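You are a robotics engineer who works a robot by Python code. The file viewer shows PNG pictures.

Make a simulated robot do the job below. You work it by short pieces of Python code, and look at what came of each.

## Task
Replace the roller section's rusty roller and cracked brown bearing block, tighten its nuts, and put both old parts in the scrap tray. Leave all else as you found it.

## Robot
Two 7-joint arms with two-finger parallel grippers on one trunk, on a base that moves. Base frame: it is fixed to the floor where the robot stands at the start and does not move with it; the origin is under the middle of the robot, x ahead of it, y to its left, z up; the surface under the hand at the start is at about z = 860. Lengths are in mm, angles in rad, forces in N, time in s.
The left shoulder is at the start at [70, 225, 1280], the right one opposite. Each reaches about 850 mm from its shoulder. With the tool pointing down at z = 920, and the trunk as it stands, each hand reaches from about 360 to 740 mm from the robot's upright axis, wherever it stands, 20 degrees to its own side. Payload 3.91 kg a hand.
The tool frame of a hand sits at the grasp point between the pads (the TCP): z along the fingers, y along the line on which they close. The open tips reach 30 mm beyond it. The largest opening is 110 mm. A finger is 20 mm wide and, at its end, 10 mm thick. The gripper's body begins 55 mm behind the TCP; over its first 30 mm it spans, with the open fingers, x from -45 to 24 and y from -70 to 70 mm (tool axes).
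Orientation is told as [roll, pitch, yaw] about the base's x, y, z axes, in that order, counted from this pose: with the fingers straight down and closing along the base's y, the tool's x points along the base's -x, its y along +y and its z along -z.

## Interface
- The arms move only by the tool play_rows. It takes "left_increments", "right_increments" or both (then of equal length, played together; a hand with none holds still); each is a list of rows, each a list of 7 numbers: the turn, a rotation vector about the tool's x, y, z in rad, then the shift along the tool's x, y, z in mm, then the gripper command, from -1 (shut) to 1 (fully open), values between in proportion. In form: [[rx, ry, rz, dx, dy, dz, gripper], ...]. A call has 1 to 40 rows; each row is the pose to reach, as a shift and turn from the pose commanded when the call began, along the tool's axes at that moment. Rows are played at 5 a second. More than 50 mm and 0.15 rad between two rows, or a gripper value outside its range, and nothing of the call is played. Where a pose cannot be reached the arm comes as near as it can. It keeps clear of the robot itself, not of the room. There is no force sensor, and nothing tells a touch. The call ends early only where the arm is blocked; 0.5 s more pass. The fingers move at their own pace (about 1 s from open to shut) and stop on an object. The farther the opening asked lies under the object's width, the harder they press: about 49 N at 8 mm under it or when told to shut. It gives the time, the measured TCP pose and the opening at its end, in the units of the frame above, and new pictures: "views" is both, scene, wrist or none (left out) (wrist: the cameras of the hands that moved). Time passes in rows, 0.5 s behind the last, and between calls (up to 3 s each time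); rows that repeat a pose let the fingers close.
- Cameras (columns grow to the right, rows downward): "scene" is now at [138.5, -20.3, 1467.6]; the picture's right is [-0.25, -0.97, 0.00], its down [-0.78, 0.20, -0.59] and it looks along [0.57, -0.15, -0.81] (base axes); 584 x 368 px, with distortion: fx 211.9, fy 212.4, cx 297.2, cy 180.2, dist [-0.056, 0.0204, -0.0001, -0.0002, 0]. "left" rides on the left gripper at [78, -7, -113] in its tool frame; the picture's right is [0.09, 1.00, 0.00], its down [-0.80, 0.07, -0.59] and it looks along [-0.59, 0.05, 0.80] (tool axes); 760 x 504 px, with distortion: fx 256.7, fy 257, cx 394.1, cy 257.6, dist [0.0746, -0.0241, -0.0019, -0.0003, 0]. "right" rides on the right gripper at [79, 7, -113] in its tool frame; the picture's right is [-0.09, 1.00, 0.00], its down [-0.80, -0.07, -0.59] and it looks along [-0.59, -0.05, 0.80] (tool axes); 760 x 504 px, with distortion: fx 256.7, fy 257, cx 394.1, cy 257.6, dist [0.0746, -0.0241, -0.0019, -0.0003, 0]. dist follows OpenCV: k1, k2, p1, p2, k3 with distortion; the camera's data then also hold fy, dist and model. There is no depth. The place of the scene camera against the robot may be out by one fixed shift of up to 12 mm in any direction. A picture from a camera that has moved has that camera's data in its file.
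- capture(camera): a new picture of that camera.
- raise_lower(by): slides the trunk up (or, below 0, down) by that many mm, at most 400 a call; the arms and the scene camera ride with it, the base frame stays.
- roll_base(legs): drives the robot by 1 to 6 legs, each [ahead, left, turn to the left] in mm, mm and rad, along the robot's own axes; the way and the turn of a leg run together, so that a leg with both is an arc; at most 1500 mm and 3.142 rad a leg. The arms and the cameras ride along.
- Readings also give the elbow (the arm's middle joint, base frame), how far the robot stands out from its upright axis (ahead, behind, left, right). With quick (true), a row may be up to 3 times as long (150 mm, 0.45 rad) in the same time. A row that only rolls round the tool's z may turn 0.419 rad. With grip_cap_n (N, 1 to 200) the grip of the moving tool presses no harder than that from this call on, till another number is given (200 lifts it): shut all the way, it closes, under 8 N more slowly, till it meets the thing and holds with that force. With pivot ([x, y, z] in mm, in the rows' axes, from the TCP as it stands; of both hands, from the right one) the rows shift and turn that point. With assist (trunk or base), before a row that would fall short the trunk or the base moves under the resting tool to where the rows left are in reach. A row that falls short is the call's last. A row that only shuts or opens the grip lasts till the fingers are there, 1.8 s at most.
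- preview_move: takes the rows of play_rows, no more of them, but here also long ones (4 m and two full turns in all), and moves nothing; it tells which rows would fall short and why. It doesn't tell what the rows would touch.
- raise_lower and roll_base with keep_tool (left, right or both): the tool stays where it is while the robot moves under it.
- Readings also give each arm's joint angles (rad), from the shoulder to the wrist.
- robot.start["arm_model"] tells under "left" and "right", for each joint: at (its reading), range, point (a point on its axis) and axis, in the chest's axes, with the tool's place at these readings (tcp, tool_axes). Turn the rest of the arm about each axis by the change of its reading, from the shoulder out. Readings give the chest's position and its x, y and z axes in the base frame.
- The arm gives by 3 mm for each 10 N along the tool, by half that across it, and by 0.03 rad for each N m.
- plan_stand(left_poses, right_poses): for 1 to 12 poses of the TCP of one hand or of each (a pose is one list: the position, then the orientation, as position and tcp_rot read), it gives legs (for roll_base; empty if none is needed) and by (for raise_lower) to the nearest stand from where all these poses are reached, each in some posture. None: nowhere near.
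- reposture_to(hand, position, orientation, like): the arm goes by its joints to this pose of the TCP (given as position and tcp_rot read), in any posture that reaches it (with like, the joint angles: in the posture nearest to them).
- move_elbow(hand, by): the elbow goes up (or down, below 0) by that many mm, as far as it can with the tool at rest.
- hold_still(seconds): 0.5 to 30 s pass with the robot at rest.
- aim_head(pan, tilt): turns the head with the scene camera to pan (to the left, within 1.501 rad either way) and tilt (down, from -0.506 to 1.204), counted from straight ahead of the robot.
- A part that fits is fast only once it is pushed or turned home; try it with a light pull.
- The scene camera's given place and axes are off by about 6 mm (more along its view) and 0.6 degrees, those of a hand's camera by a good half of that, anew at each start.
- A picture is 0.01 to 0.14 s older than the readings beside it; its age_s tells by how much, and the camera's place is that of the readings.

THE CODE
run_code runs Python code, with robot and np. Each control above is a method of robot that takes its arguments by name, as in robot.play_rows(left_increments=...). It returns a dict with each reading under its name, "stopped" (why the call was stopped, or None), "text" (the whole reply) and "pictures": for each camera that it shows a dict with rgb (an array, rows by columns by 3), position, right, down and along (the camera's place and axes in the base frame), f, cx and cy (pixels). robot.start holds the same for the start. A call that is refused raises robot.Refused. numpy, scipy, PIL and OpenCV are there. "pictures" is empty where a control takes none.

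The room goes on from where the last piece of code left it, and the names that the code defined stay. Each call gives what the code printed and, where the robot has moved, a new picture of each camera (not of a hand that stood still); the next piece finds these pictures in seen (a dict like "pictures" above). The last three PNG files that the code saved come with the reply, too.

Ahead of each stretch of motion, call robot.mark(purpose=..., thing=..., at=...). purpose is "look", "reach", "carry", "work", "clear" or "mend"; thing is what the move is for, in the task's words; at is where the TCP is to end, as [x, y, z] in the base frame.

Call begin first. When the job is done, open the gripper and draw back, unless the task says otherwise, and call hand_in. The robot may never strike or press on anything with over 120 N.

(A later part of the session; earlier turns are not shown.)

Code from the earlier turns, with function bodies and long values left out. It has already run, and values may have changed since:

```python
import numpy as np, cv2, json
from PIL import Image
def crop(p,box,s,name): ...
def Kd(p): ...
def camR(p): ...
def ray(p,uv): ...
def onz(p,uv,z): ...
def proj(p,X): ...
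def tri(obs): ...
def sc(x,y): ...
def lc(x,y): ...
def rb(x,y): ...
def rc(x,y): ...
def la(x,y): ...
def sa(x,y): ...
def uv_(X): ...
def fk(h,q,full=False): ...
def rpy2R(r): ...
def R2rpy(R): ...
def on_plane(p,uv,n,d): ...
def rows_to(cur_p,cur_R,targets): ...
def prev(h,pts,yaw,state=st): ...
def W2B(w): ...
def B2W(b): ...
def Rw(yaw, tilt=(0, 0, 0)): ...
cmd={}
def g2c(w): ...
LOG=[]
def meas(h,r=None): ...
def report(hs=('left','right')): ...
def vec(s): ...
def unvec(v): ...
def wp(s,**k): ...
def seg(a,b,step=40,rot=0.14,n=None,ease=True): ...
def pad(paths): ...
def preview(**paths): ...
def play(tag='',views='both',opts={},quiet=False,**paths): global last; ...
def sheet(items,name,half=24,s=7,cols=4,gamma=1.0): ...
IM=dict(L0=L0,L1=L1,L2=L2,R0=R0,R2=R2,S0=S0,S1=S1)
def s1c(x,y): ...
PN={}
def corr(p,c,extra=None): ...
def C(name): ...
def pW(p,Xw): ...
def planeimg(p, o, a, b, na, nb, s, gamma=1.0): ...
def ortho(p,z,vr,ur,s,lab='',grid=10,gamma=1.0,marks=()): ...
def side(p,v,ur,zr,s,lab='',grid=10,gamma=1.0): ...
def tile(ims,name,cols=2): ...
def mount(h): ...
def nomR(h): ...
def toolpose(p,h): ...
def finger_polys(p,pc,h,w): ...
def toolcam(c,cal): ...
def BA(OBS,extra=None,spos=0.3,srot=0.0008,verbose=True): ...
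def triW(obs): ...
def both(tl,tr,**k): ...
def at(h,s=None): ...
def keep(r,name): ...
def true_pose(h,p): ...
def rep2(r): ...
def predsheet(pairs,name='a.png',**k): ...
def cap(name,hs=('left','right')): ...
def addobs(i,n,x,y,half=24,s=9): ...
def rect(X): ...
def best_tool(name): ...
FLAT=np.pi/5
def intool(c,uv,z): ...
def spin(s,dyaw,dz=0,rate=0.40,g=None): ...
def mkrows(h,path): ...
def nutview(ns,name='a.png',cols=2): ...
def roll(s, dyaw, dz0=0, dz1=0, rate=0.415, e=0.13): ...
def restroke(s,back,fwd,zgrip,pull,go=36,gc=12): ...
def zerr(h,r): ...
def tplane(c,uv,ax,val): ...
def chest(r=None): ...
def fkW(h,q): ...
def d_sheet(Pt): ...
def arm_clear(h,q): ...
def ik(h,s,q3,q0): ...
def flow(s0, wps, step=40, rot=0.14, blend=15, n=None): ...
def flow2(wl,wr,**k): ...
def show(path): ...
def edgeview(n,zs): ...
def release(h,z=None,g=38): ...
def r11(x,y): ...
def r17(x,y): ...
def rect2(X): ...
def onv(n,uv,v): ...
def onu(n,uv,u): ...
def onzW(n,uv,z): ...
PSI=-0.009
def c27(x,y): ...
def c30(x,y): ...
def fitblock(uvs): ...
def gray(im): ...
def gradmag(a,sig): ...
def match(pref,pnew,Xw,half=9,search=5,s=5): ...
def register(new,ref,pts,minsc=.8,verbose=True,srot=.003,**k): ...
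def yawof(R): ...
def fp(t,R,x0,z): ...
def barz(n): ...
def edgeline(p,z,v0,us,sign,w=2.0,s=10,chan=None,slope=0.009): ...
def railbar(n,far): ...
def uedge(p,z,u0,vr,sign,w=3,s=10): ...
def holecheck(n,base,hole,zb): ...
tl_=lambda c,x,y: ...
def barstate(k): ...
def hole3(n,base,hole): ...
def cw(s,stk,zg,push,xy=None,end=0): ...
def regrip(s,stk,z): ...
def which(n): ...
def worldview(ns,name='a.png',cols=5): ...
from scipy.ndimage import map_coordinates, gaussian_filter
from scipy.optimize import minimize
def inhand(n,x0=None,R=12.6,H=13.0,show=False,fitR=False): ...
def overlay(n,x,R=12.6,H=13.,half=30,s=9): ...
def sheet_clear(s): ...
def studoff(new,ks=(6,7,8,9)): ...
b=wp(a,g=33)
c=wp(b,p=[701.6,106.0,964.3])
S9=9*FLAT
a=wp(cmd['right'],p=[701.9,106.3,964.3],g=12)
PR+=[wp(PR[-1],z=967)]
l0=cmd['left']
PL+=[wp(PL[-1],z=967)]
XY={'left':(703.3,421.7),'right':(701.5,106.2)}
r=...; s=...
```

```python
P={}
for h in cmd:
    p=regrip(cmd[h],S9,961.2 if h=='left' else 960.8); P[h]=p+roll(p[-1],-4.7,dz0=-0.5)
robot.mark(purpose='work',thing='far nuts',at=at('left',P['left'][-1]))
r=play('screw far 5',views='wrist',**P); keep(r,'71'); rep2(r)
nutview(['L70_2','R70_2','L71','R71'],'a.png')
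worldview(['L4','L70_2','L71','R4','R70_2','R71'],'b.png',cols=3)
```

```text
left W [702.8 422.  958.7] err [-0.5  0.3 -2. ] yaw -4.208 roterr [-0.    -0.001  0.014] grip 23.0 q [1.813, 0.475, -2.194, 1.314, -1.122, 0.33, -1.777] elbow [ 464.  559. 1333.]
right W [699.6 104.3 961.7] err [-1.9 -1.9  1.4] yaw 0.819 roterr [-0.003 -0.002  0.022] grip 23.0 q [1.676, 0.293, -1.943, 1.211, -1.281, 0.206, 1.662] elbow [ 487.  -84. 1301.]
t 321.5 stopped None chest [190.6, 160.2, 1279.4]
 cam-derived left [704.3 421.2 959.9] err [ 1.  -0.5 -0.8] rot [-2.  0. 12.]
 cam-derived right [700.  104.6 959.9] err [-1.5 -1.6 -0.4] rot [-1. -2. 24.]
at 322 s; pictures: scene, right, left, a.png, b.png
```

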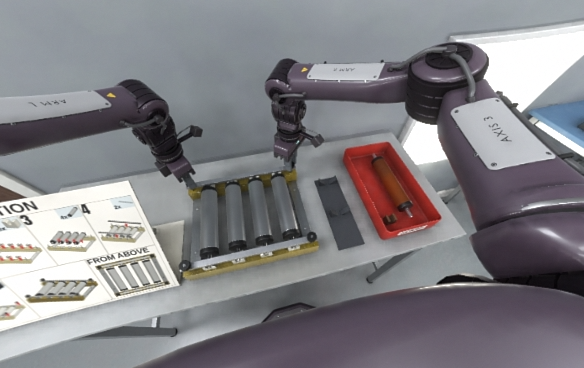

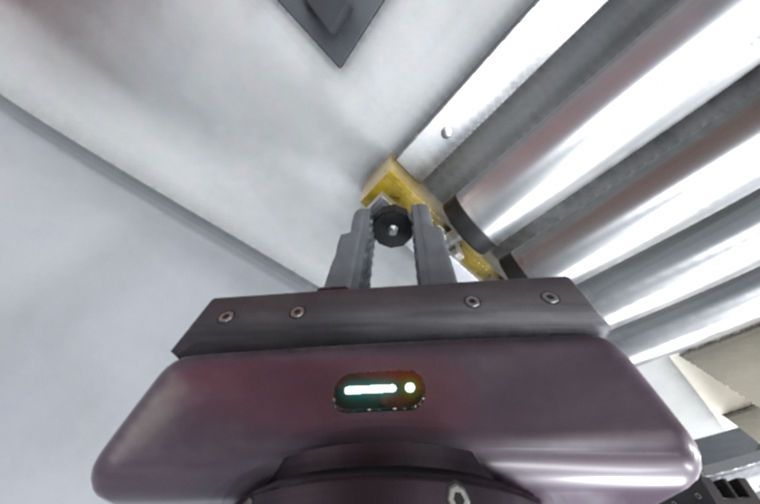

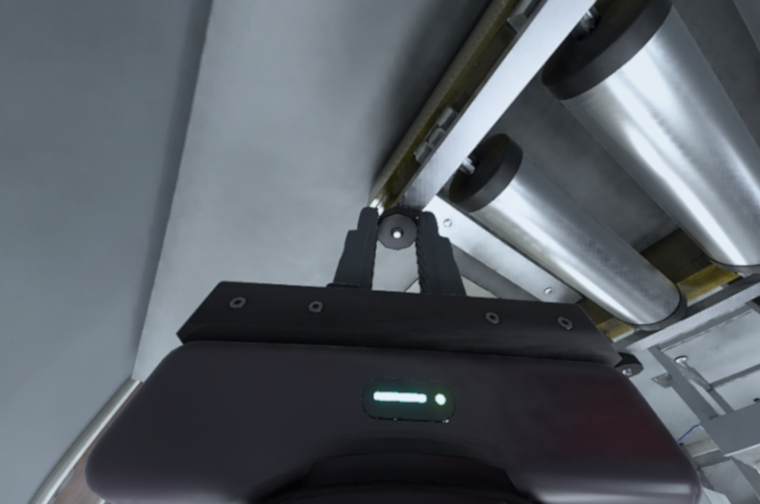

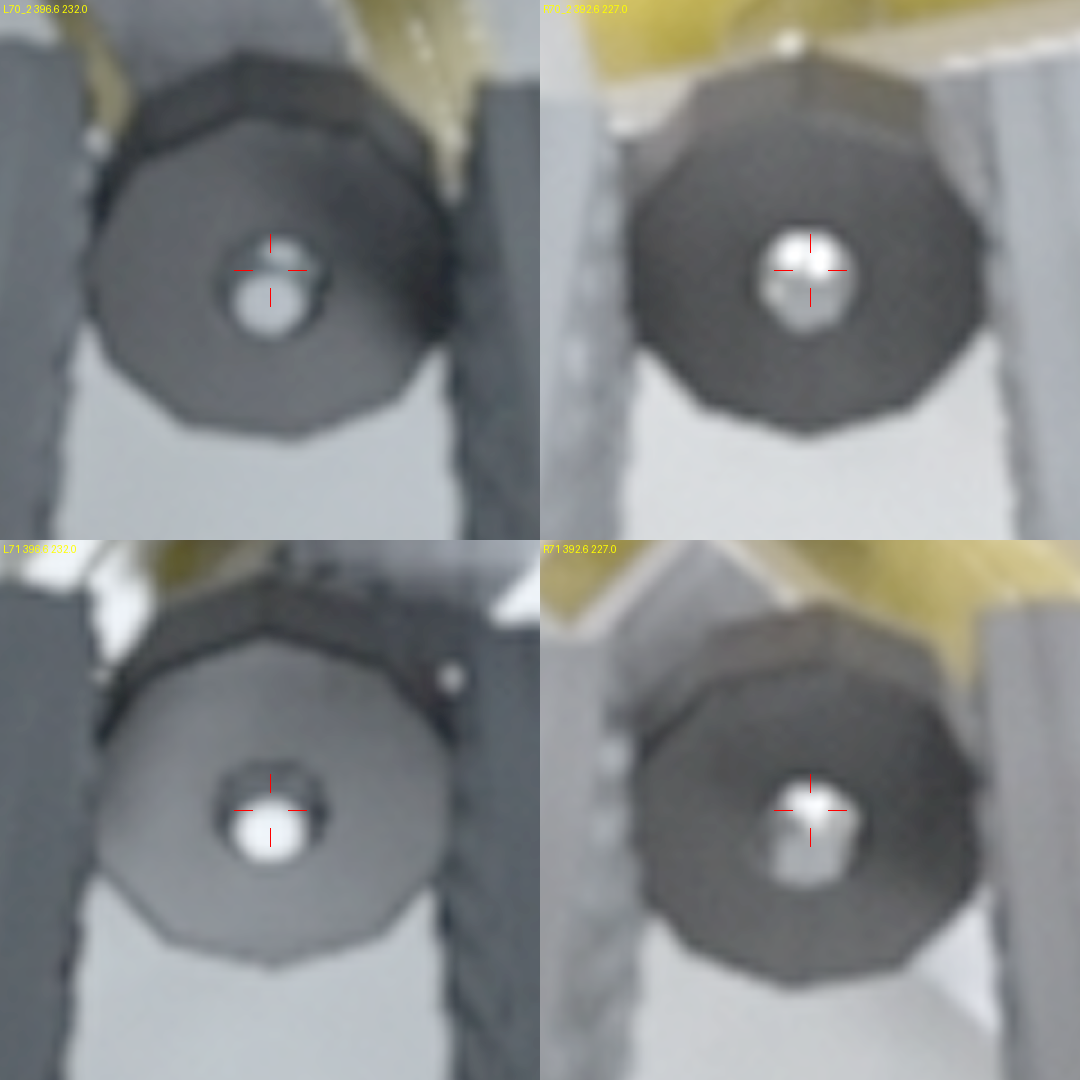

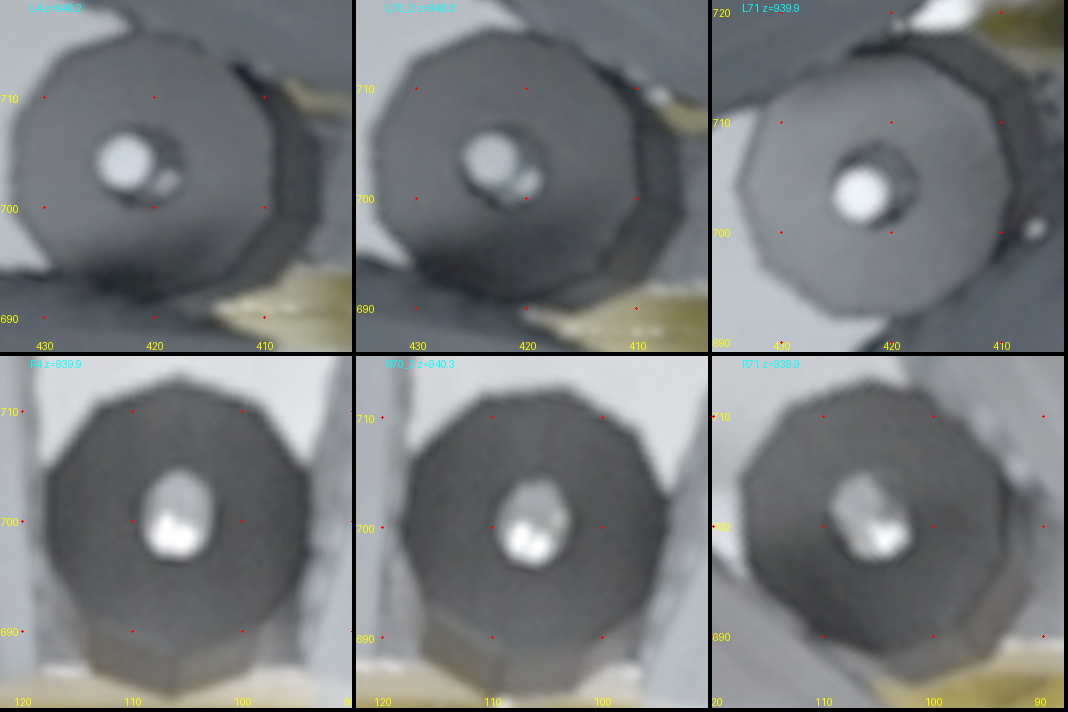

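```python
tl=wp(cmd['left'],dyaw=-0.31); tr=wp(cmd['right'],dyaw=-0.31)
robot.mark(purpose='work',thing='far nuts',at=at('left',tl))
r=play('tighten far',views='wrist',**both(tl,tr,rot=0.11,ease=False)); keep(r,'72'); rep2(r)
worldview(['L71','L72','R71','R72'],cols=2)
```

```text
left W [703.6 421.7 958.6] err [ 0.3 -0.  -2.1] yaw -4.518 roterr [-0.002  0.004  0.02 ] grip 23.4 q [1.817, 0.473, -2.194, 1.312, -1.126, 0.335, -2.082] elbow [ 464.  557. 1329.]
right W [700.6 106.3 960.2] err [-0.9  0.1 -0.1] yaw 0.509 roterr [-0.004  0.003  0.011] grip 24.4 q [1.691, 0.281, -1.967, 1.204, -1.274, 0.23, 1.99] elbow [ 489.  -79. 1306.]
t 322.5 stopped None chest [189.5, 160.5, 1276.9]
 cam-derived left [703.2 421.5 960.2] err [-0.1 -0.2 -0.5] rot [ 1.  3. 17.]
 cam-derived right [699.1 107.  959. ] err [-2.4  0.8 -1.3] rot [-5.  4. 12.]
at 323 s; pictures: scene, right, left, a.png
```

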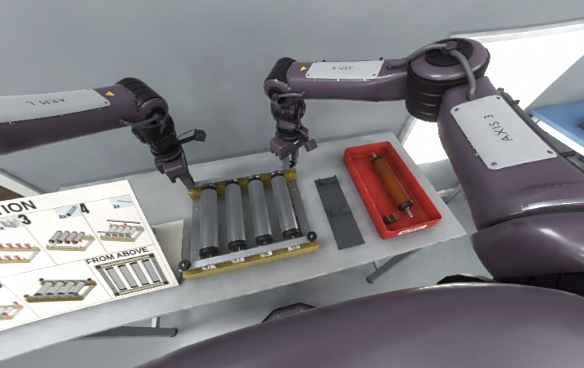

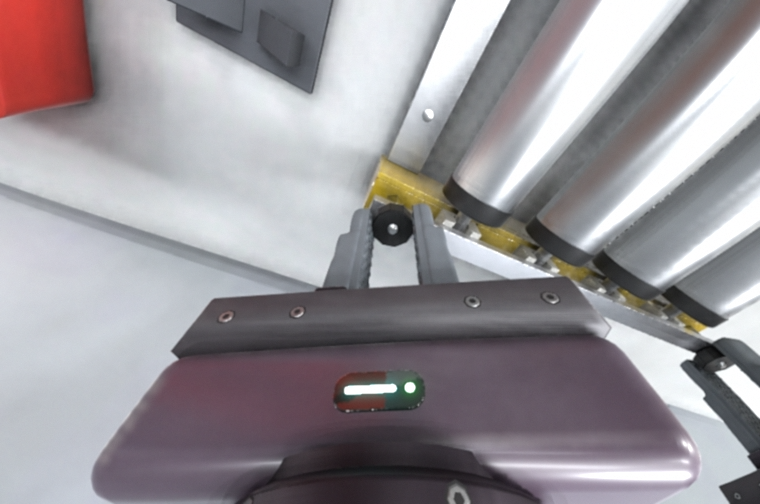

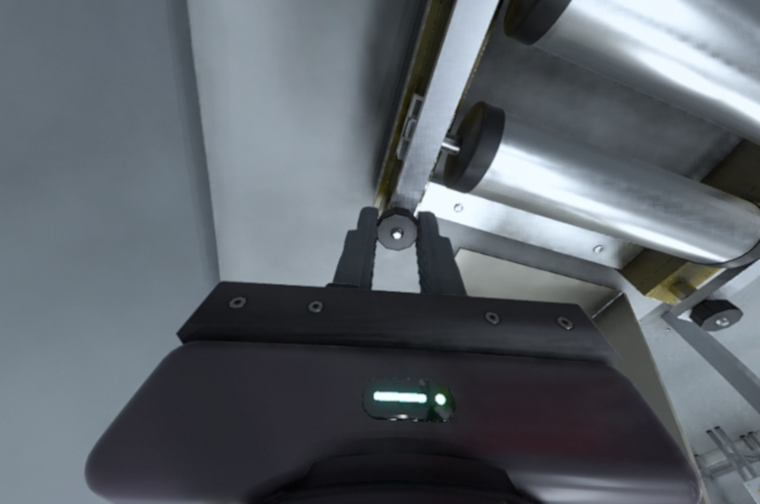

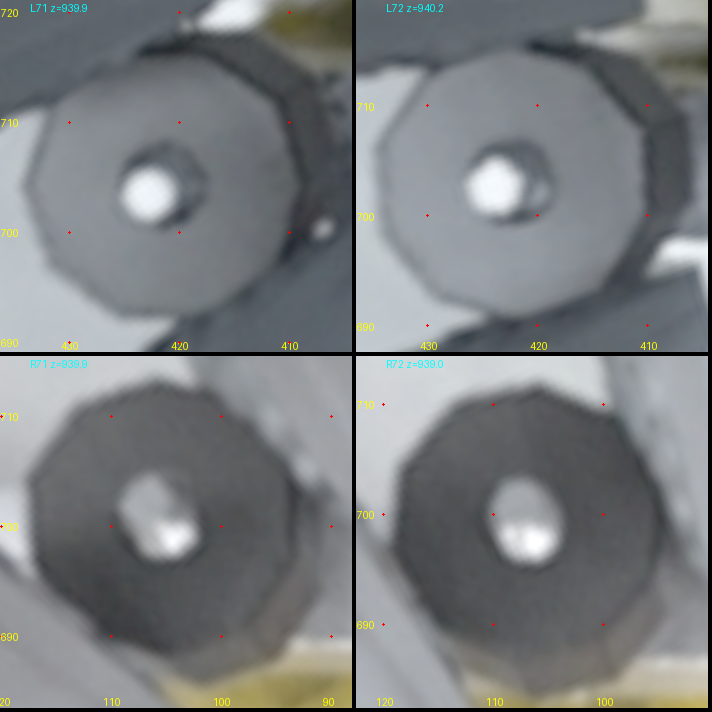

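```python
def wang(n):
    best=None
    for a0 in np.arange(-.31,.32,.105):
        x,e=inhand(n,[0,0,20.5,a0],R=12.5,H=10)
        if best is None or e<best[1]: best=(x,e)
    x,e=best; t,Rm=best_tool(n); d=Rm@[np.cos(x[3]),np.sin(x[3]),0]
    return (np.degrees(np.arctan2(d[1],d[0])-PSI)+18)%36-18,(np.degrees(x[3])+18)%36-18,x,e
LAG={}
for n in ['L13','L57','L58','L59','L60','L61','R13','R57','R58','R59','R60','R61','L4','L70_2','L71','L72','R4','R70_2','R71','R72']:
    w,i,x,e=wang(n); print(n,'world %.1f'%w,'in hand %.1f'%i,x[:3].round(1),'fit',round(e,2))
for t,rr_,c in LOG[2:4]+LOG[11:13]: print(t,rr_['left_tcp_rot'],rr_['right_tcp_rot'],rr_['left_grip_width'],rr_['right_grip_width'])
```

```text
L13 world -0.1 in hand 7.0 [ 1.3 -0.2 20.2] fit 0.17
L57 world 1.3 in hand -12.6 [ 2.7 -0.2 16. ] fit 0.07
L58 world -13.3 in hand -15.3 [-0.5 -0.1 21. ] fit 0.1
L59 world -14.6 in hand -14.4 [ 0.1 -0.1 20.6] fit 0.09
L60 world -11.3 in hand 1.3 [-0.  -0.  20.7] fit 0.18
L61 world 17.4 in hand -9.3 [ 1.1 -0.2 20.9] fit 0.15
R13 world 1.7 in hand -9.3 [-0.3 -0.2 21.2] fit 0.14
R57 world -3.4 in hand 13.9 [ 0.4 -0.1 20. ] fit 0.0
R58 world 1.0 in hand -8.0 [-3.8 -0.3 20. ] fit 0.07
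R59 world 3.2 in hand -10.8 [-0.4 -0.2 24.3] fit 0.14
R60 world -16.8 in hand -7.3 [ 1.2 -0.1 18.9] fit 0.16
R61 world 11.6 in hand -17.7 [ 1.1 -0.1 19.3] fit 0.14
L4 world 9.8 in hand -10.2 [-2.5 -6.3 19.9] fit 0.1
L70_2 world 4.3 in hand -12.3 [-0.5 -0.2 20. ] fit 0.0
L71 world -15.7 in hand -8.2 [-0.2 -0.1 19.2] fit 0.11
L72 world 4.4 in hand -9.8 [-0.2 -0.4 20. ] fit 0.0
R4 world -0.5 in hand 0.9 [-1.2 -0.  20.4] fit 0.13
R70_2 world -11.7 in hand 4.3 [-1. -0. 21.] fit 0.14
R71 world 1.3 in hand 11.5 [-1.5 -0.1 20.1] fit 0.06
R72 world -3.8 in hand -1.9 [-1.  -0.  20.6] fit 0.07
grip far [-0.003, 0.004, 0.934] [-0.005, 0.003, -0.308] 23.3 24.6
unscrew far 1 [0.001, 0.006, -0.31] [0.001, 0.004, -1.565] 23.0 24.6
grip near [0.002, -0.006, -2.706] [0.002, 0.0, 2.692] 24.9 24.6
unscrew near 1 [0.003, -0.003, -0.255] [0.002, 0.002, -1.138] 24.9 24.6
at 323 s; pictures: none, as the robot has not moved
```

```python
def wang2(n,R=12.5,H=10):
    t,Rm=best_tool(n); p=C(n)
    g=gaussian_filter((IM[n]['rgb'].astype(float).mean(2)/255)**.5,.5); gy,gx=np.gradient(g)
    s=np.linspace(.08,.92,8)[None,:,None]
    def score(x):
        a=x[3]+np.arange(11)*np.pi/5; V=np.c_[x[0]+R*np.cos(a),x[1]+R*np.sin(a),np.full(11,x[2])]
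        T=pW(p,t+V@Rm.T); B=pW(p,t+(V+[0,0,H])@Rm.T); c=np.cos(a[:10]+np.pi/10); tot=0;ws=0
        for Q,w in ((T,np.clip((-c-.3)*3,0,1)),(B,np.clip((c-.3)*3,0,1)*.7),(T,np.clip((c-.3)*3,0,1)*.5)):
            A_,B_=Q[:10],Q[1:]; d=B_-A_; d/=np.linalg.norm(d,axis=1)[:,None]; Pq=A_[:,None]+(B_-A_)[:,None]*s
            gn=-map_coordinates(gx,[Pq[...,1],Pq[...,0]],order=1)*d[:,1:2]+map_coordinates(gy,[Pq[...,1],Pq[...,0]],order=1)*d[:,0:1]
            tot+=(w*np.sqrt(np.abs(gn)).mean(1)).sum(); ws+=w.sum()
        return -tot/ws
    best=None
    for a0 in np.arange(-.31,.31,.125):
        for x0 in (-1.2,0,1.2):
            o=minimize(score,[x0,0,20.5,a0],method='Nelder-Mead',options=dict(initial_simplex=np.array([x0,0,20.5,a0])+np.r_[np.zeros((1,4)),np.diag([.5,.3,.7,.05])],xatol=.005,fatol=1e-5))
            if best is None or o.fun<best.fun: best=o
    x=best.x; d=Rm@[np.cos(x[3]),np.sin(x[3]),0]
    return (np.degrees(np.arctan2(d[1],d[0])-PSI)+18)%36-18,(np.degrees(x[3])+18)%36-18,x
for n in ['L13','L57','L58','L59','L60','L61','R13','R57','R58','R59','R60','R61','L4','L70_2','L71','L72','R4','R70_2','R71','R72']:
    w,i,x=wang2(n); print(n,'world %.1f'%w,'in hand %.1f'%i,x[:3].round(1))
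```

```text
L13 world -0.8 in hand 7.7 [ 0.9 -0.2 20.8]
L57 world -0.7 in hand -10.6 [ 0.6  0.  19.2]
L58 world -11.5 in hand -17.1 [-0.8 -0.2 21.3]
L59 world -12.8 in hand -16.2 [ 0.3  0.  20.2]
L60 world -7.0 in hand -3.0 [ 1.1 -0.  19.1]
L61 world 15.3 in hand -7.2 [ 2.5 -0.1 18.9]
R13 world 2.8 in hand -10.3 [-0.4 -0.2 21.3]
R57 world -6.9 in hand 17.5 [-0.4 -0.1 18.9]
R58 world 11.5 in hand 17.5 [-0.7 -0.1 20. ]
R59 world 15.6 in hand 12.9 [ 1.3 -0.3 19.3]
R60 world -13.9 in hand -10.2 [ 0.6 -0.1 19.8]
R61 world 11.3 in hand -17.5 [ 0.8 -0.2 19.6]
L4 world 1.1 in hand -1.5 [-1.6 -0.1 18.8]
L70_2 world 3.3 in hand -11.2 [-0.6  0.1 18.1]
L71 world -15.3 in hand -8.6 [-0.2 -0.2 19. ]
L72 world 3.9 in hand -9.3 [ 0.1 -0.2 17.8]
R4 world 1.7 in hand -1.3 [-0.5 -0.1 19.5]
R70_2 world -12.5 in hand 5.1 [-1.1 -0.2 21.1]
R71 world 1.3 in hand 11.5 [-1.7 -0.  20.4]
R72 world -2.8 in hand -2.8 [-0.3 -0.  19.5]
at 323 s; pictures: none, as the robot has not moved
```

```python
robot.mark(purpose='work',thing='far nuts',at=at('left'))
for k in range(2):
    tl=wp(cmd['left'],dyaw=-0.32); tr=wp(cmd['right'],dyaw=-0.32)
    r=play('tighten far b',views='wrist',**both(tl,tr,rot=0.11,ease=False)); keep(r,'73_%d'%k)
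for n in ['L73_0','L73_1','R73_0','R73_1']:
    w,i,x=wang2(n); print(n,'world %.1f'%w,'in hand %.1f'%i,x[:3].round(1))
worldview(['L71','L72','L73_0','L73_1','R71','R72','R73_0','R73_1'],cols=4)
```

```text
left W [703.3 421.2 958.6] err [-0.  -0.5 -2.1] yaw -4.838 roterr [0.    0.002 0.008] grip 24.7 q [1.822, 0.464, -2.215, 1.314, -1.107, 0.344, -2.403] elbow [ 466.  556. 1336.]
right W [699.6 105.  961.3] err [-1.9 -1.2  1. ] yaw 0.189 roterr [-0.001  0.007  0.001] grip 24.1 q [1.676, 0.286, -1.951, 1.201, -1.279, 0.22, 2.307] elbow [ 489.  -82. 1301.]
t 323.5 stopped None chest [189.3, 160.4, 1279.3]
left W [701.4 419.6 958.4] err [-1.9 -2.1 -2.3] yaw -5.158 roterr [-0.003  0.    -0.003] grip 23.4 q [1.855, 0.447, -2.278, 1.332, -1.052, 0.379, -2.698] elbow [ 466.  550. 1347.]
right W [699.6 105.4 961.4] err [-1.9 -0.8  1.1] yaw -0.131 roterr [-0.     0.005  0.02 ] grip 23.5 q [1.639, 0.293, -1.885, 1.182, -1.323, 0.171, 2.583] elbow [ 491.  -84. 1297.]
t 324.5 stopped None chest [189.5, 161.5, 1280.3]
L73_0 world 4.7 in hand 6.9 [-0.8 -0.1 18.8]
L73_1 world 1.5 in hand -8.7 [-2.1 -0.1 18.7]
R73_0 world -5.9 in hand 17.6 [-1.6 -0.2 20.1]
R73_1 world -3.7 in hand -2.0 [-1.8 -0.1 20.2]
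at 324 s; pictures: scene, right, left, a.png
```

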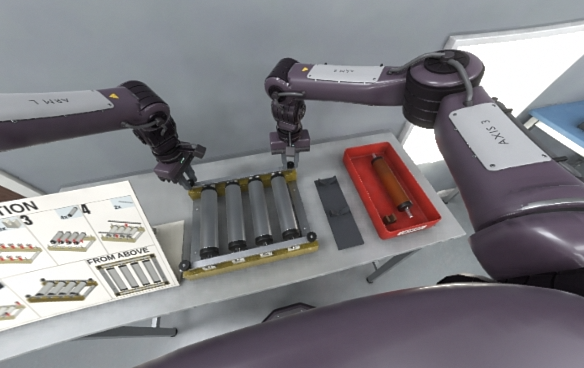

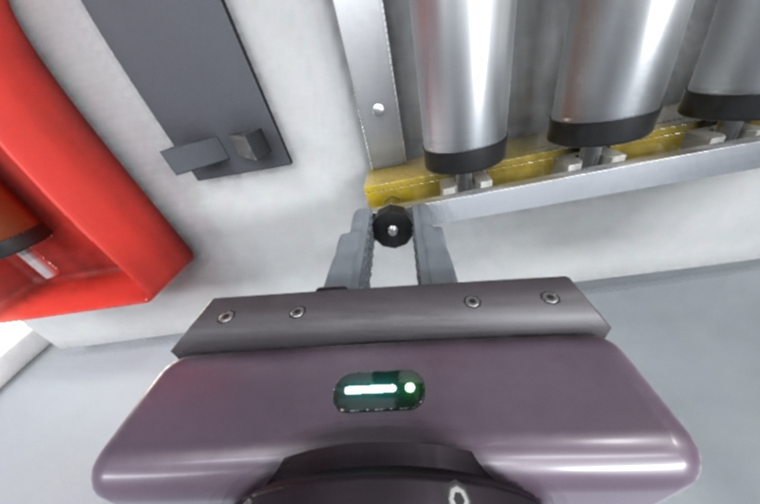

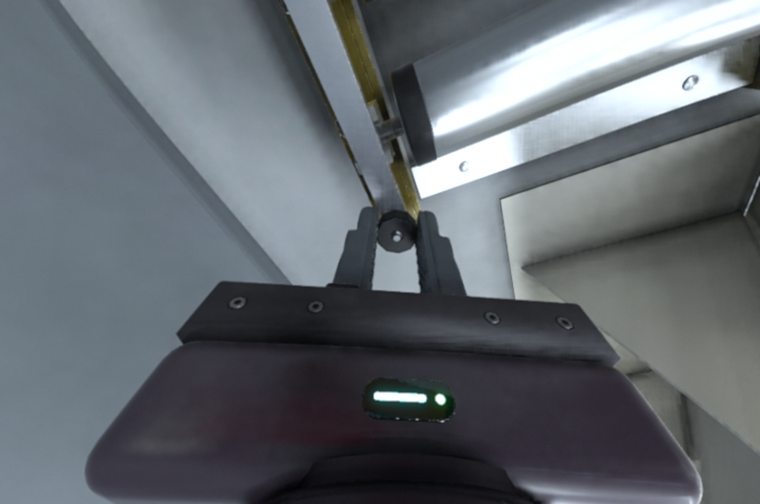

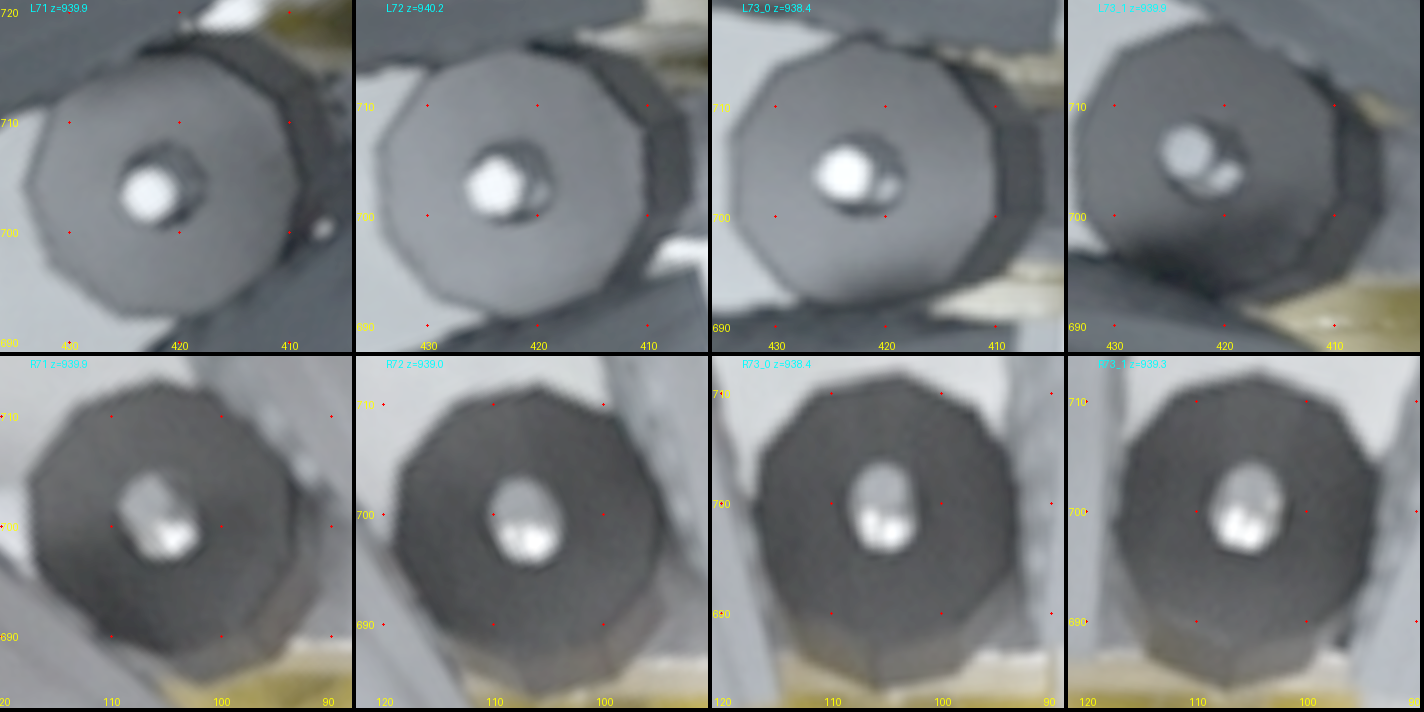

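```python
ol,or_=wp(cmd['left'],g=38),wp(cmd['right'],g=38)
wl=[wp(ol,z=995,yaw=-4.65,blend=10),wp(ol,p=[650,368,1000],yaw=-3.7,blend=30),wp(ol,p=[500,362,1000],yaw=-2.1,blend=30),wp(ol,p=[453.1,423.8,992],yaw=-1.3,blend=8),wp(ol,p=[453.1,423.8,961],yaw=-1.05,step=12)]
wr=[wp(or_,z=998,yaw=0.2,blend=12,step=14),wp(or_,p=[452.2,108.2,998],yaw=2.45,blend=12),wp(or_,p=[452.2,108.2,960.3],yaw=2.65,step=10)]
n=max(len(flow(ol,wl,rot=.147)),len(flow(or_,wr,rot=.147)))
PL=[ol]+flow(ol,wl,n=n,rot=.147); PR=[or_]+flow(or_,wr,n=n,rot=.147)
for a,b in zip(PL,PR): print(a['p'].round(1),round(a['yaw'],2),'gap',round(sheet_clear(a)),'|',b['p'].round(1),round(b['yaw'],2))
print(preview(left=PL,right=PR))
print(preview(left=[wp(PL[-1]),wp(PL[-1],yaw=-2.4)][:0] or [cmd['left']]*3,right=[PR[12],PR[-1],wp(PR[-1],yaw=1.3)]))
print([(y,round(sheet_clear(wp(PL[-1],yaw=y)))) for y in (0.05,-.5,-1.05,-1.5,-2,-2.4)])
```

```text
[703.3 421.7 960.7] -5.16 gap 67 | [701.5 106.2 960.3] -0.13
[703.3 421.7 965.6] -5.09 gap 72 | [701.5 106.2 965.4] -0.09
[703.3 421.7 975.4] -4.94 gap 67 | [701.5 106.2 975.5] 0.0
[703.3 421.7 985.2] -4.8 gap 60 | [701.5 106.2 985.7] 0.09
[701.4 419.8 992.9] -4.65 gap 54 | [698.7 106.2 994.7] 0.2
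[695.2 413.5 995.8] -4.51 gap 51 | [690.1 106.3 998. ] 0.3
[687.  405.3 996.5] -4.36 gap 56 | [678.3 106.4 998. ] 0.41
[678.9 397.1 997.3] -4.21 gap 71 | [666.5 106.5 998. ] 0.52
[670.7 388.9 998.1] -4.07 gap 87 | [654.7 106.6 998. ] 0.62
[662.1 381.4 998.7] -3.92 gap 104 | [642.9 106.7 998. ] 0.73
[652.5 375.3 999.3] -3.78 gap 92 | [631.1 106.8 998. ] 0.84
[641.8 370.7 999.7] -3.63 gap 70 | [619.2 106.9 998. ] 0.94
[629.9 367.8 999.9] -3.49 gap 50 | [607.4 107.  998. ] 1.05
[ 616.7  366.7 1000. ] -3.34 gap 31 | [595.6 107.  998. ] 1.16
[ 603.1  366.1 1000. ] -3.2 gap 21 | [583.8 107.1 998. ] 1.26
[ 589.4  365.6 1000. ] -3.05 gap 32 | [572.  107.2 998. ] 1.37
[ 575.8  365.  1000. ] -2.91 gap 39 | [560.2 107.3 998. ] 1.48
[ 562.2  364.5 1000. ] -2.76 gap 21 | [548.4 107.4 998. ] 1.58
[ 548.6  363.9 1000. ] -2.62 gap 14 | [536.6 107.5 998. ] 1.69
[ 535.   363.4 1000. ] -2.47 gap 32 | [524.8 107.6 998. ] 1.8
[521.7 363.4 999.9] -2.33 gap 16 | [513.  107.7 998. ] 1.9
[509.3 365.8 999.6] -2.18 gap 8 | [501.1 107.8 998. ] 2.01
[498.2 370.8 998.9] -2.04 gap 9 | [489.3 107.9 998. ] 2.11
[488.2 378.7 997.8] -1.89 gap 12 | [477.5 108.  998. ] 2.22
[479.4 389.2 996.5] -1.75 gap 32 | [465.7 108.1 998. ] 2.33
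[470.9 400.4 995. ] -1.6 gap 22 | [455.5 108.2 995.3] 2.43
[462.4 411.6 993.6] -1.46 gap 19 | [452.2 108.2 985.7] 2.52
[454.6 421.8 990.7] -1.31 gap 10 | [452.2 108.2 978.4] 2.55
[453.1 423.8 978.8] -1.19 gap 10 | [452.2 108.2 971.2] 2.59
[453.1 423.8 966.9] -1.1 gap 9 | [452.2 108.2 963.9] 2.63
[453.1 423.8 961. ] -1.05 gap 8 | [452.2 108.2 960.3] 2.65
every row is in reach
every row is in reach
[(0.05, 15), (-0.5, 1), (-1.05, 8), (-1.5, 10), (-2, 16), (-2.4, 10)]
at 324 s; pictures: scene
```

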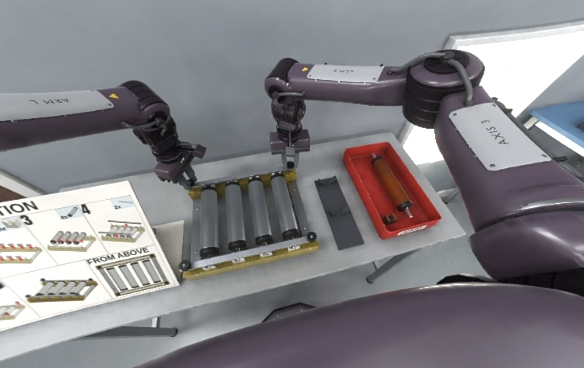

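```python
def box_(xs,ys,zs):
    g=np.meshgrid(*[np.linspace(a,b,max(2,int((b-a)/8)+1)) for a,b in (xs,ys,zs)]); return np.c_[g[0].ravel(),g[1].ravel(),g[2].ravel()]
ENV=np.r_[box_((-10,10),(-28,28),(-30,55)),box_((-45,24),(-70,70),(55,85)),box_((-45,45),(-75,75),(100,160)),box_((45,110),(-30,20),(100,150))]
def sheet_clear(s):
    y=s['yaw'];M=np.array([[-np.cos(y),-np.sin(y),0],[-np.sin(y),np.cos(y),0],[0,0,1]]); q=s['p']+ENV@M
    a=np.array([429,865.]);b=np.array([574,1131.]); w=q[:,[0,2]]; t=np.clip((w-a)@(b-a)/((b-a)@(b-a)),0,1)
    return np.hypot(np.linalg.norm(w-a-t[:,None]*(b-a),axis=1),np.maximum(0,464-q[:,1])).min()
wl=[wp(ol,z=995,yaw=-4.7,blend=10),wp(ol,p=[640,345,1000],yaw=-3.75,blend=30),wp(ol,p=[455,340,1000],yaw=-2.2,blend=40),wp(ol,p=[449,421,996],yaw=-1.35,blend=8),wp(ol,p=[453.1,423.8,980],yaw=-1.2,step=12,blend=5),wp(ol,p=[453.1,423.8,961],yaw=-1.1,step=12)]
n=max(len(flow(ol,wl,rot=.147)),len(flow(or_,wr,rot=.147)))
PL=[ol]+flow(ol,wl,n=n,rot=.147); PR=[or_]+flow(or_,wr,n=n,rot=.147)
for a,b in zip(PL,PR): print(a['p'].round(1),round(a['yaw'],2),'gap',round(sheet_clear(a)),'|',b['p'].round(1),round(b['yaw'],2),'apart',round(np.linalg.norm(a['p']-b['p'])))
print(preview(left=PL,right=PR))
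print([(y,round(sheet_clear(wp(PL[-1],yaw=y)))) for y in (0.05,-.5,-1.05,-1.5,-2,-2.4)])
```

```text
[703.3 421.7 960.7] -5.16 gap 61 | [701.5 106.2 960.3] -0.13 apart 316
[703.3 421.7 966.1] -5.09 gap 61 | [701.5 106.2 965.4] -0.09 apart 316
[703.3 421.7 977. ] -4.94 gap 61 | [701.5 106.2 975.5] 0.0 apart 316
[703.2 421.5 987.8] -4.79 gap 57 | [701.5 106.2 985.7] 0.09 apart 315
[699.4 417.  994.8] -4.65 gap 48 | [698.7 106.2 994.7] 0.2 apart 311
[690.2 405.8 996. ] -4.5 gap 45 | [690.1 106.3 998. ] 0.3 apart 300
[680.5 394.  996.8] -4.36 gap 58 | [678.3 106.4 998. ] 0.41 apart 288
[670.8 382.3 997.6] -4.21 gap 73 | [666.5 106.5 998. ] 0.52 apart 276
[661.1 370.5 998.3] -4.07 gap 82 | [654.7 106.6 998. ] 0.62 apart 264
[650.8 359.6 999. ] -3.92 gap 83 | [642.9 106.7 998. ] 0.73 apart 253
[638.8 351.3 999.6] -3.78 gap 74 | [631.1 106.8 998. ] 0.84 apart 245
[624.7 346.1 999.9] -3.63 gap 55 | [619.2 106.9 998. ] 0.94 apart 239
[ 608.3  344.1 1000. ] -3.48 gap 38 | [607.4 107.  998. ] 1.05 apart 237
[ 590.9  343.7 1000. ] -3.34 gap 38 | [595.6 107.  998. ] 1.16 apart 237
[ 573.5  343.2 1000. ] -3.19 gap 45 | [583.8 107.1 998. ] 1.26 apart 236
[ 556.2  342.7 1000. ] -3.05 gap 44 | [572.  107.2 998. ] 1.37 apart 236
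[ 538.8  342.3 1000. ] -2.9 gap 38 | [560.2 107.3 998. ] 1.48 apart 236
[ 521.4  341.8 1000. ] -2.76 gap 41 | [548.4 107.4 998. ] 1.58 apart 236
[ 504.1  341.3 1000. ] -2.61 gap 42 | [536.6 107.5 998. ] 1.69 apart 236
[ 487.2  341.3 1000. ] -2.47 gap 31 | [524.8 107.6 998. ] 1.8 apart 237
[473.8 344.3 999.8] -2.32 gap 32 | [513.  107.7 998. ] 1.9 apart 240
[464.  350.5 999.5] -2.17 gap 35 | [501.1 107.8 998. ] 2.01 apart 246
[457.3 359.4 999. ] -2.03 gap 32 | [489.3 107.9 998. ] 2.11 apart 254
[453.3 370.7 998.5] -1.88 gap 44 | [477.5 108.  998. ] 2.22 apart 264
[451.7 384.1 997.8] -1.74 gap 52 | [465.7 108.1 998. ] 2.33 apart 276
[450.7 397.9 997.1] -1.59 gap 34 | [455.5 108.2 995.3] 2.43 apart 290
[449.7 411.8 996.5] -1.45 gap 23 | [452.2 108.2 985.7] 2.52 apart 304
[450.4 421.8 990.6] -1.3 gap 14 | [452.2 108.2 978.4] 2.55 apart 314
[452.9 423.7 978.8] -1.2 gap 8 | [452.2 108.2 971.2] 2.59 apart 316
[453.1 423.8 966.9] -1.13 gap 4 | [452.2 108.2 963.9] 2.63 apart 316
[453.1 423.8 961. ] -1.1 gap 2 | [452.2 108.2 960.3] 2.65 apart 316
every row is in reach
[(0.05, 12), (-0.5, 0), (-1.05, 1), (-1.5, 9), (-2, 16), (-2.4, 0)]
at 324 s; pictures: scene
```

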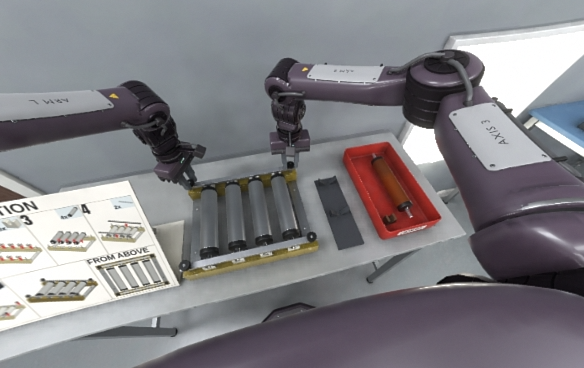

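```python
def rel(new,ref,sec,oth,half=7):
    import io,contextlib
    old=PN.pop(new,None)
    with contextlib.redirect_stdout(io.StringIO()): register(new,ref,sec,half=half,srot=.005,verbose=False,minsc=.7)
    print(ref,'->',new,[(None if Y is None else (Y-X)[:2].round(1).tolist(),round(float(s_),2)) for X in sec+oth for Y,s_ in [match(C(ref),C(new),X,half=half)]])
    PN.pop(new,None)
    if old is not None: PN[new]=old
rel('L73_1','L4',[onzW('L73_1',(464,166),869.5),onzW('L73_1',(424,198),868),onzW('L73_1',(690,83),869.5)],[onzW('L73_1',(502,198),862),onzW('L73_1',(525,267),862)])
rel('L58','L13',[onzW('L58',(454,138),869.5),onzW('L58',(395,157),902),onzW('L58',(367,190),902)],[onzW('L58',(339,162),865),onzW('L58',(315,185),873)])
tile([Image.fromarray(IM[n]['rgb']) for n in ('L4','L73_1','L13','L58')],'a.png',2)
```

```text
L4 -> L73_1 [([-0.0, 0.1], 0.97), ([0.0, -0.0], 0.98), ([-0.0, -0.0], 0.98), ([1.7, 1.0], 0.99), ([1.4, 0.6], 0.99)]
L13 -> L58 [([0.0, -0.0], 0.98), ([-0.0, -0.3], 0.93), ([0.1, 0.4], 0.96), ([0.3, 0.4], 1.0), ([-0.0, 0.7], 0.99)]
at 324 s; pictures: a.png
```

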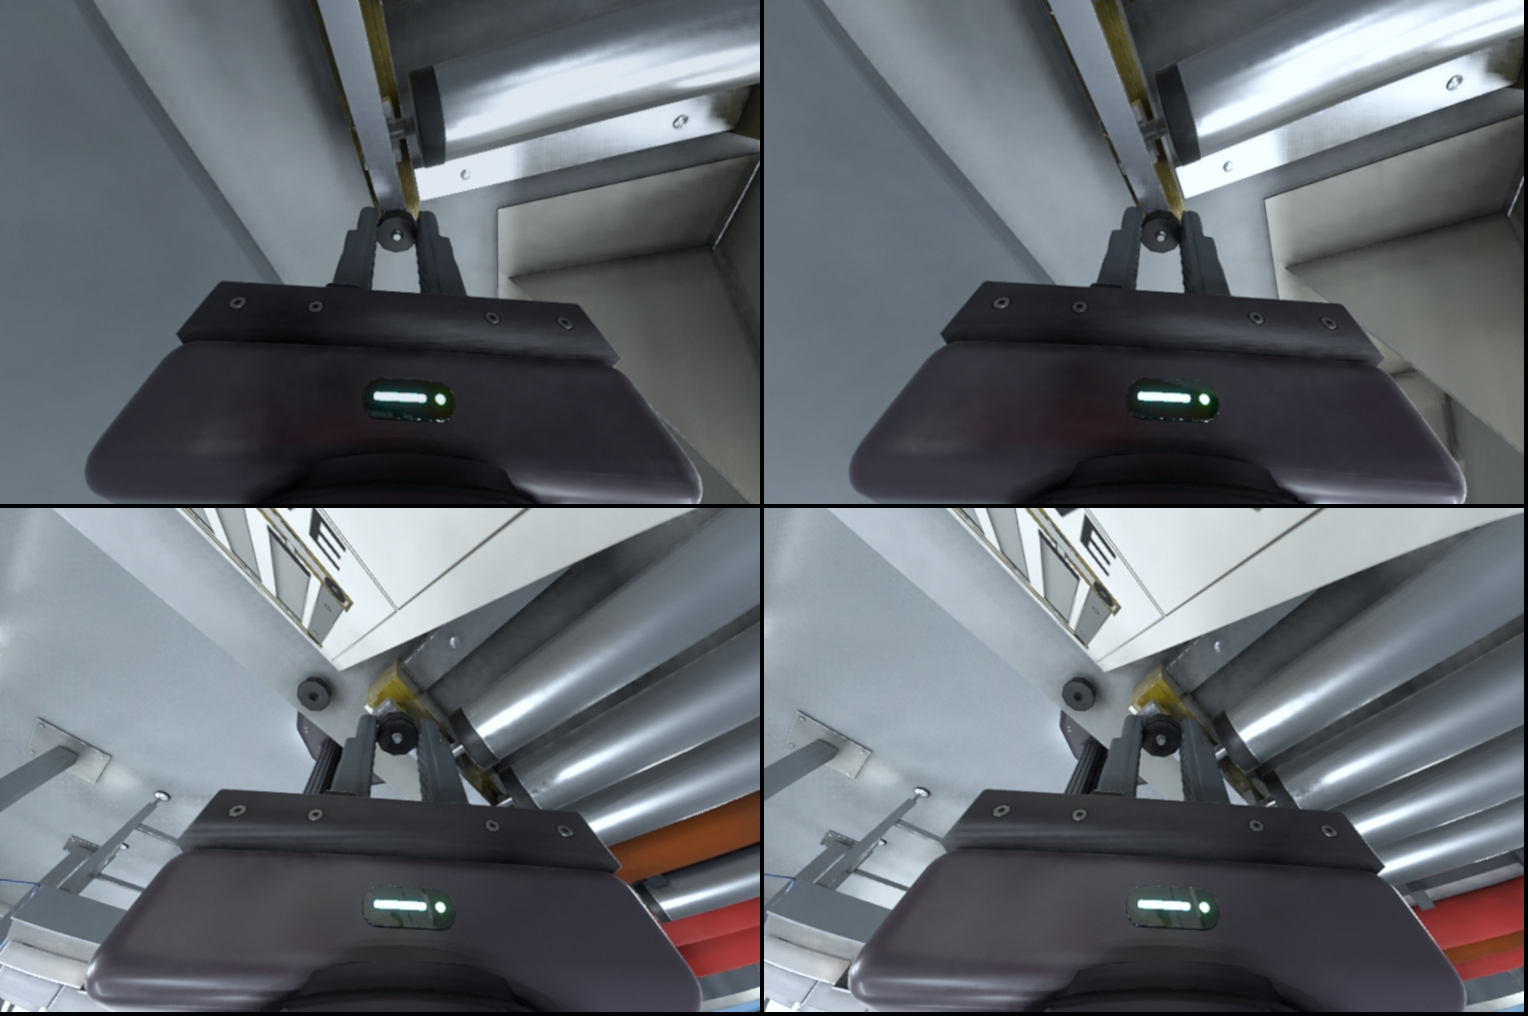

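```python
robot.mark(purpose='reach',thing='near nuts',at=at('left',PL[-1]))
k=len(PL)-4
r=play('back to near nuts',views='wrist',left=PL[:k+1],right=PR[:k+1]); keep(r,'74'); rep2(r)
def nutat(n,c,z=940.5):
    t=best_tool(n)[0]; return ortho(C(n),z,(c[0]-22,c[0]+22),(c[1]-22,c[1]+22),12,n,gamma=.6,marks=[(t[0],t[1],12.5)])
tile([nutat('L74',(453,424)),nutat('R74',(451,108))],'a.png',2); print(cmd)
```

```text
left W [451.1 420.5 991.3] err [ 0.7 -1.2  0.7] yaw -1.301 roterr [-0.002  0.004 -0.   ] grip 38.0 q [1.925, 1.028, -2.051, 2.384, -1.319, 0.002, 1.581] elbow [ 358.  682. 1329.]
right W [451.2 106.2 979. ] err [-1.  -2.   0.6] yaw 2.554 roterr [-0.001 -0.001  0.004] grip 37.6 q [1.991, 0.518, -2.124, 2.297, -1.084, 0.058, 0.709] elbow [ 443. -146. 1376.]
t 331.7 stopped None chest [185.9, 161.1, 1275.8]
 cam-derived left [451.8 421.8 992.3] err [1.4 0.  1.7] rot [-4.  3. -1.]
 cam-derived right [450.5 107.5 978.7] err [-1.7 -0.7  0.3] rot [0. 2. 4.]
{'left': {'p': array([450.40736533, 421.75470194, 990.57434372]), 'yaw': -1.3011053960365615, 'tilt': array([0., 0., 0.]), 'g': 38.0}, 'right': {'p': array([452.2       , 108.2       , 978.42717764]), 'yaw': 2.5538346013837865, 'tilt': array([0., 0., 0.]), 'g': 38.0}}
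at 332 s; pictures: scene, right, left, a.png
```

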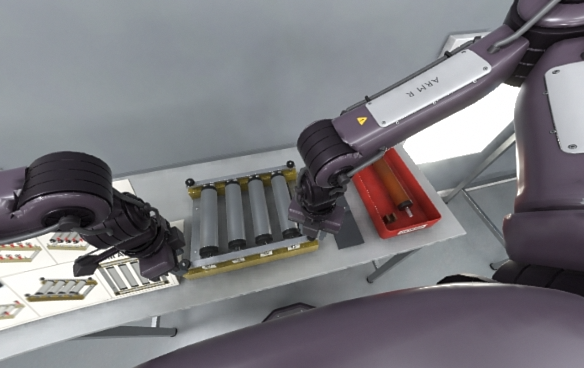

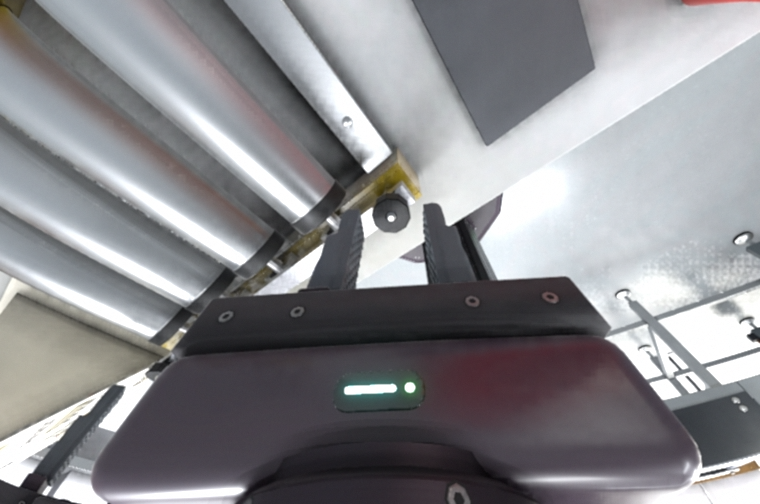

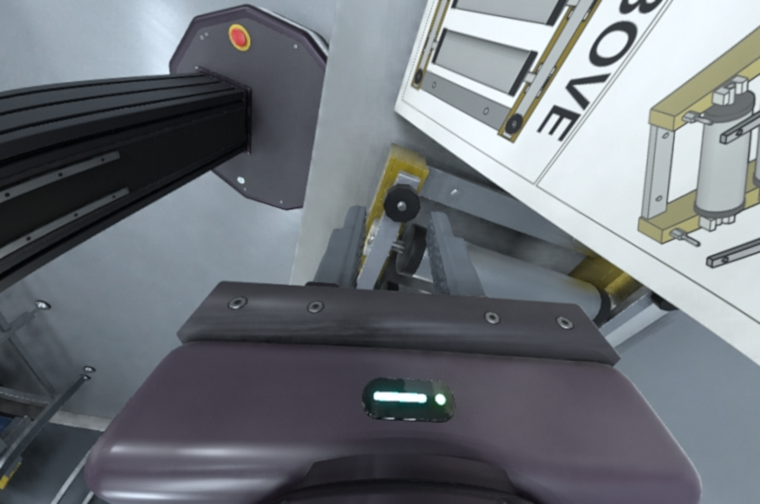

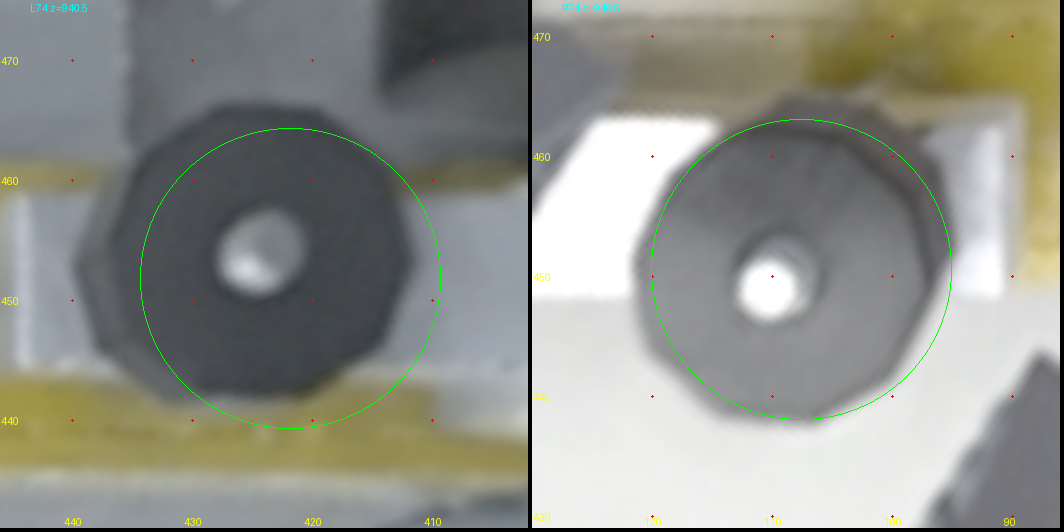

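```python
tl=wp(cmd['left'],p=[452.6,424.0,961],yaw=-1.1); tr=wp(cmd['right'],p=[451.8,109.4,960.3],yaw=2.65)
PL=[wp(cmd['left'],p=[452.4,423.8,980],yaw=-1.21),wp(tl,z=968,yaw=-1.14),tl]; PL.append(wp(tl,g=12))
PR=[wp(tr,z=972,yaw=2.59),wp(tr,z=964,yaw=2.63),tr]; PR.append(wp(tr,g=12))
robot.mark(purpose='reach',thing='near nuts',at=at('left',tl))
r=play('grip near again',views='wrist',left=PL,right=PR); keep(r,'75')
robot.mark(purpose='work',thing='near nuts',at=at('left',tl))
for k,d in enumerate((0.5,0.4)):
    r=play('finish near',views='wrist',**both(wp(cmd['left'],dyaw=-d),wp(cmd['right'],dyaw=-d),rot=0.135,ease=False)); keep(r,'76_%d'%k)
for n in ['L75','L76_0','L76_1','R75','R76_0','R76_1']:
    w,i,x=wang2(n); print(n,'world %.1f'%w,'in hand %.1f'%i,x[:3].round(1))
worldview(['L61','L75','L76_0','L76_1','R61','R75','R76_0','R76_1'],cols=4)
```

```text
left W [453.3 424.2 960.1] err [ 0.7  0.2 -0.9] yaw -1.100 roterr [ 0.001 -0.     0.001] grip 24.3 q [1.845, 1.011, -2.101, 2.339, -1.257, -0.103, 1.744] elbow [ 363.  682. 1319.]
right W [450.4 107.7 960.3] err [-1.4 -1.7  0. ] yaw 2.650 roterr [-0.007  0.007  0.   ] grip 24.7 q [1.943, 0.483, -2.159, 2.267, -1.058, 0.01, 0.611] elbow [ 454. -141. 1367.]
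t 333.4 stopped None chest [188.9, 161.2, 1280.0]
left W [453.1 424.4 960.2] err [ 0.5  0.4 -0.8] yaw -1.600 roterr [-0.002 -0.003  0.029] grip 23.2 q [1.878, 1.011, -2.129, 2.346, -1.243, -0.096, 1.272] elbow [ 362.  682. 1322.]
right W [451.4 108.3 961.3] err [-0.4 -1.1  1. ] yaw 2.150 roterr [-0.002  0.006  0.025] grip 23.8 q [1.913, 0.508, -2.119, 2.267, -1.1, 0.002, 1.075] elbow [ 453. -150. 1356.]
t 334.6 stopped None chest [187.2, 160.5, 1277.3]
left W [453.  422.  959.9] err [ 0.4 -2.  -1.1] yaw -2.000 roterr [-0.004 -0.005  0.011] grip 24.6 q [1.88, 1.011, -2.136, 2.347, -1.236, -0.098, 0.853] elbow [ 363.  679. 1322.]
right W [450.1 108.1 962.1] err [-1.7 -1.3  1.8] yaw 1.750 roterr [-0.003  0.005  0.002] grip 24.1 q [1.878, 0.518, -2.084, 2.262, -1.131, -0.012, 1.492] elbow [ 455. -150. 1348.]
t 335.6 stopped None chest [188.1, 160.3, 1277.3]
L75 world 16.8 in hand -7.2 [ 1.2 -0.1 18.9]
L76_0 world -14.6 in hand -3.0 [ 0.9 -0.  19.1]
L76_1 world 15.0 in hand 15.4 [ 0.2 -0.  21.8]
R75 world 10.1 in hand -1.8 [ 2.6  0.2 16.8]
R76_0 world 9.6 in hand 7.6 [-0.9  0.1 20.2]
R76_1 world 12.4 in hand 16.6 [-0.1 -0.1 21.8]
at 336 s; pictures: scene, right, left, a.png
```

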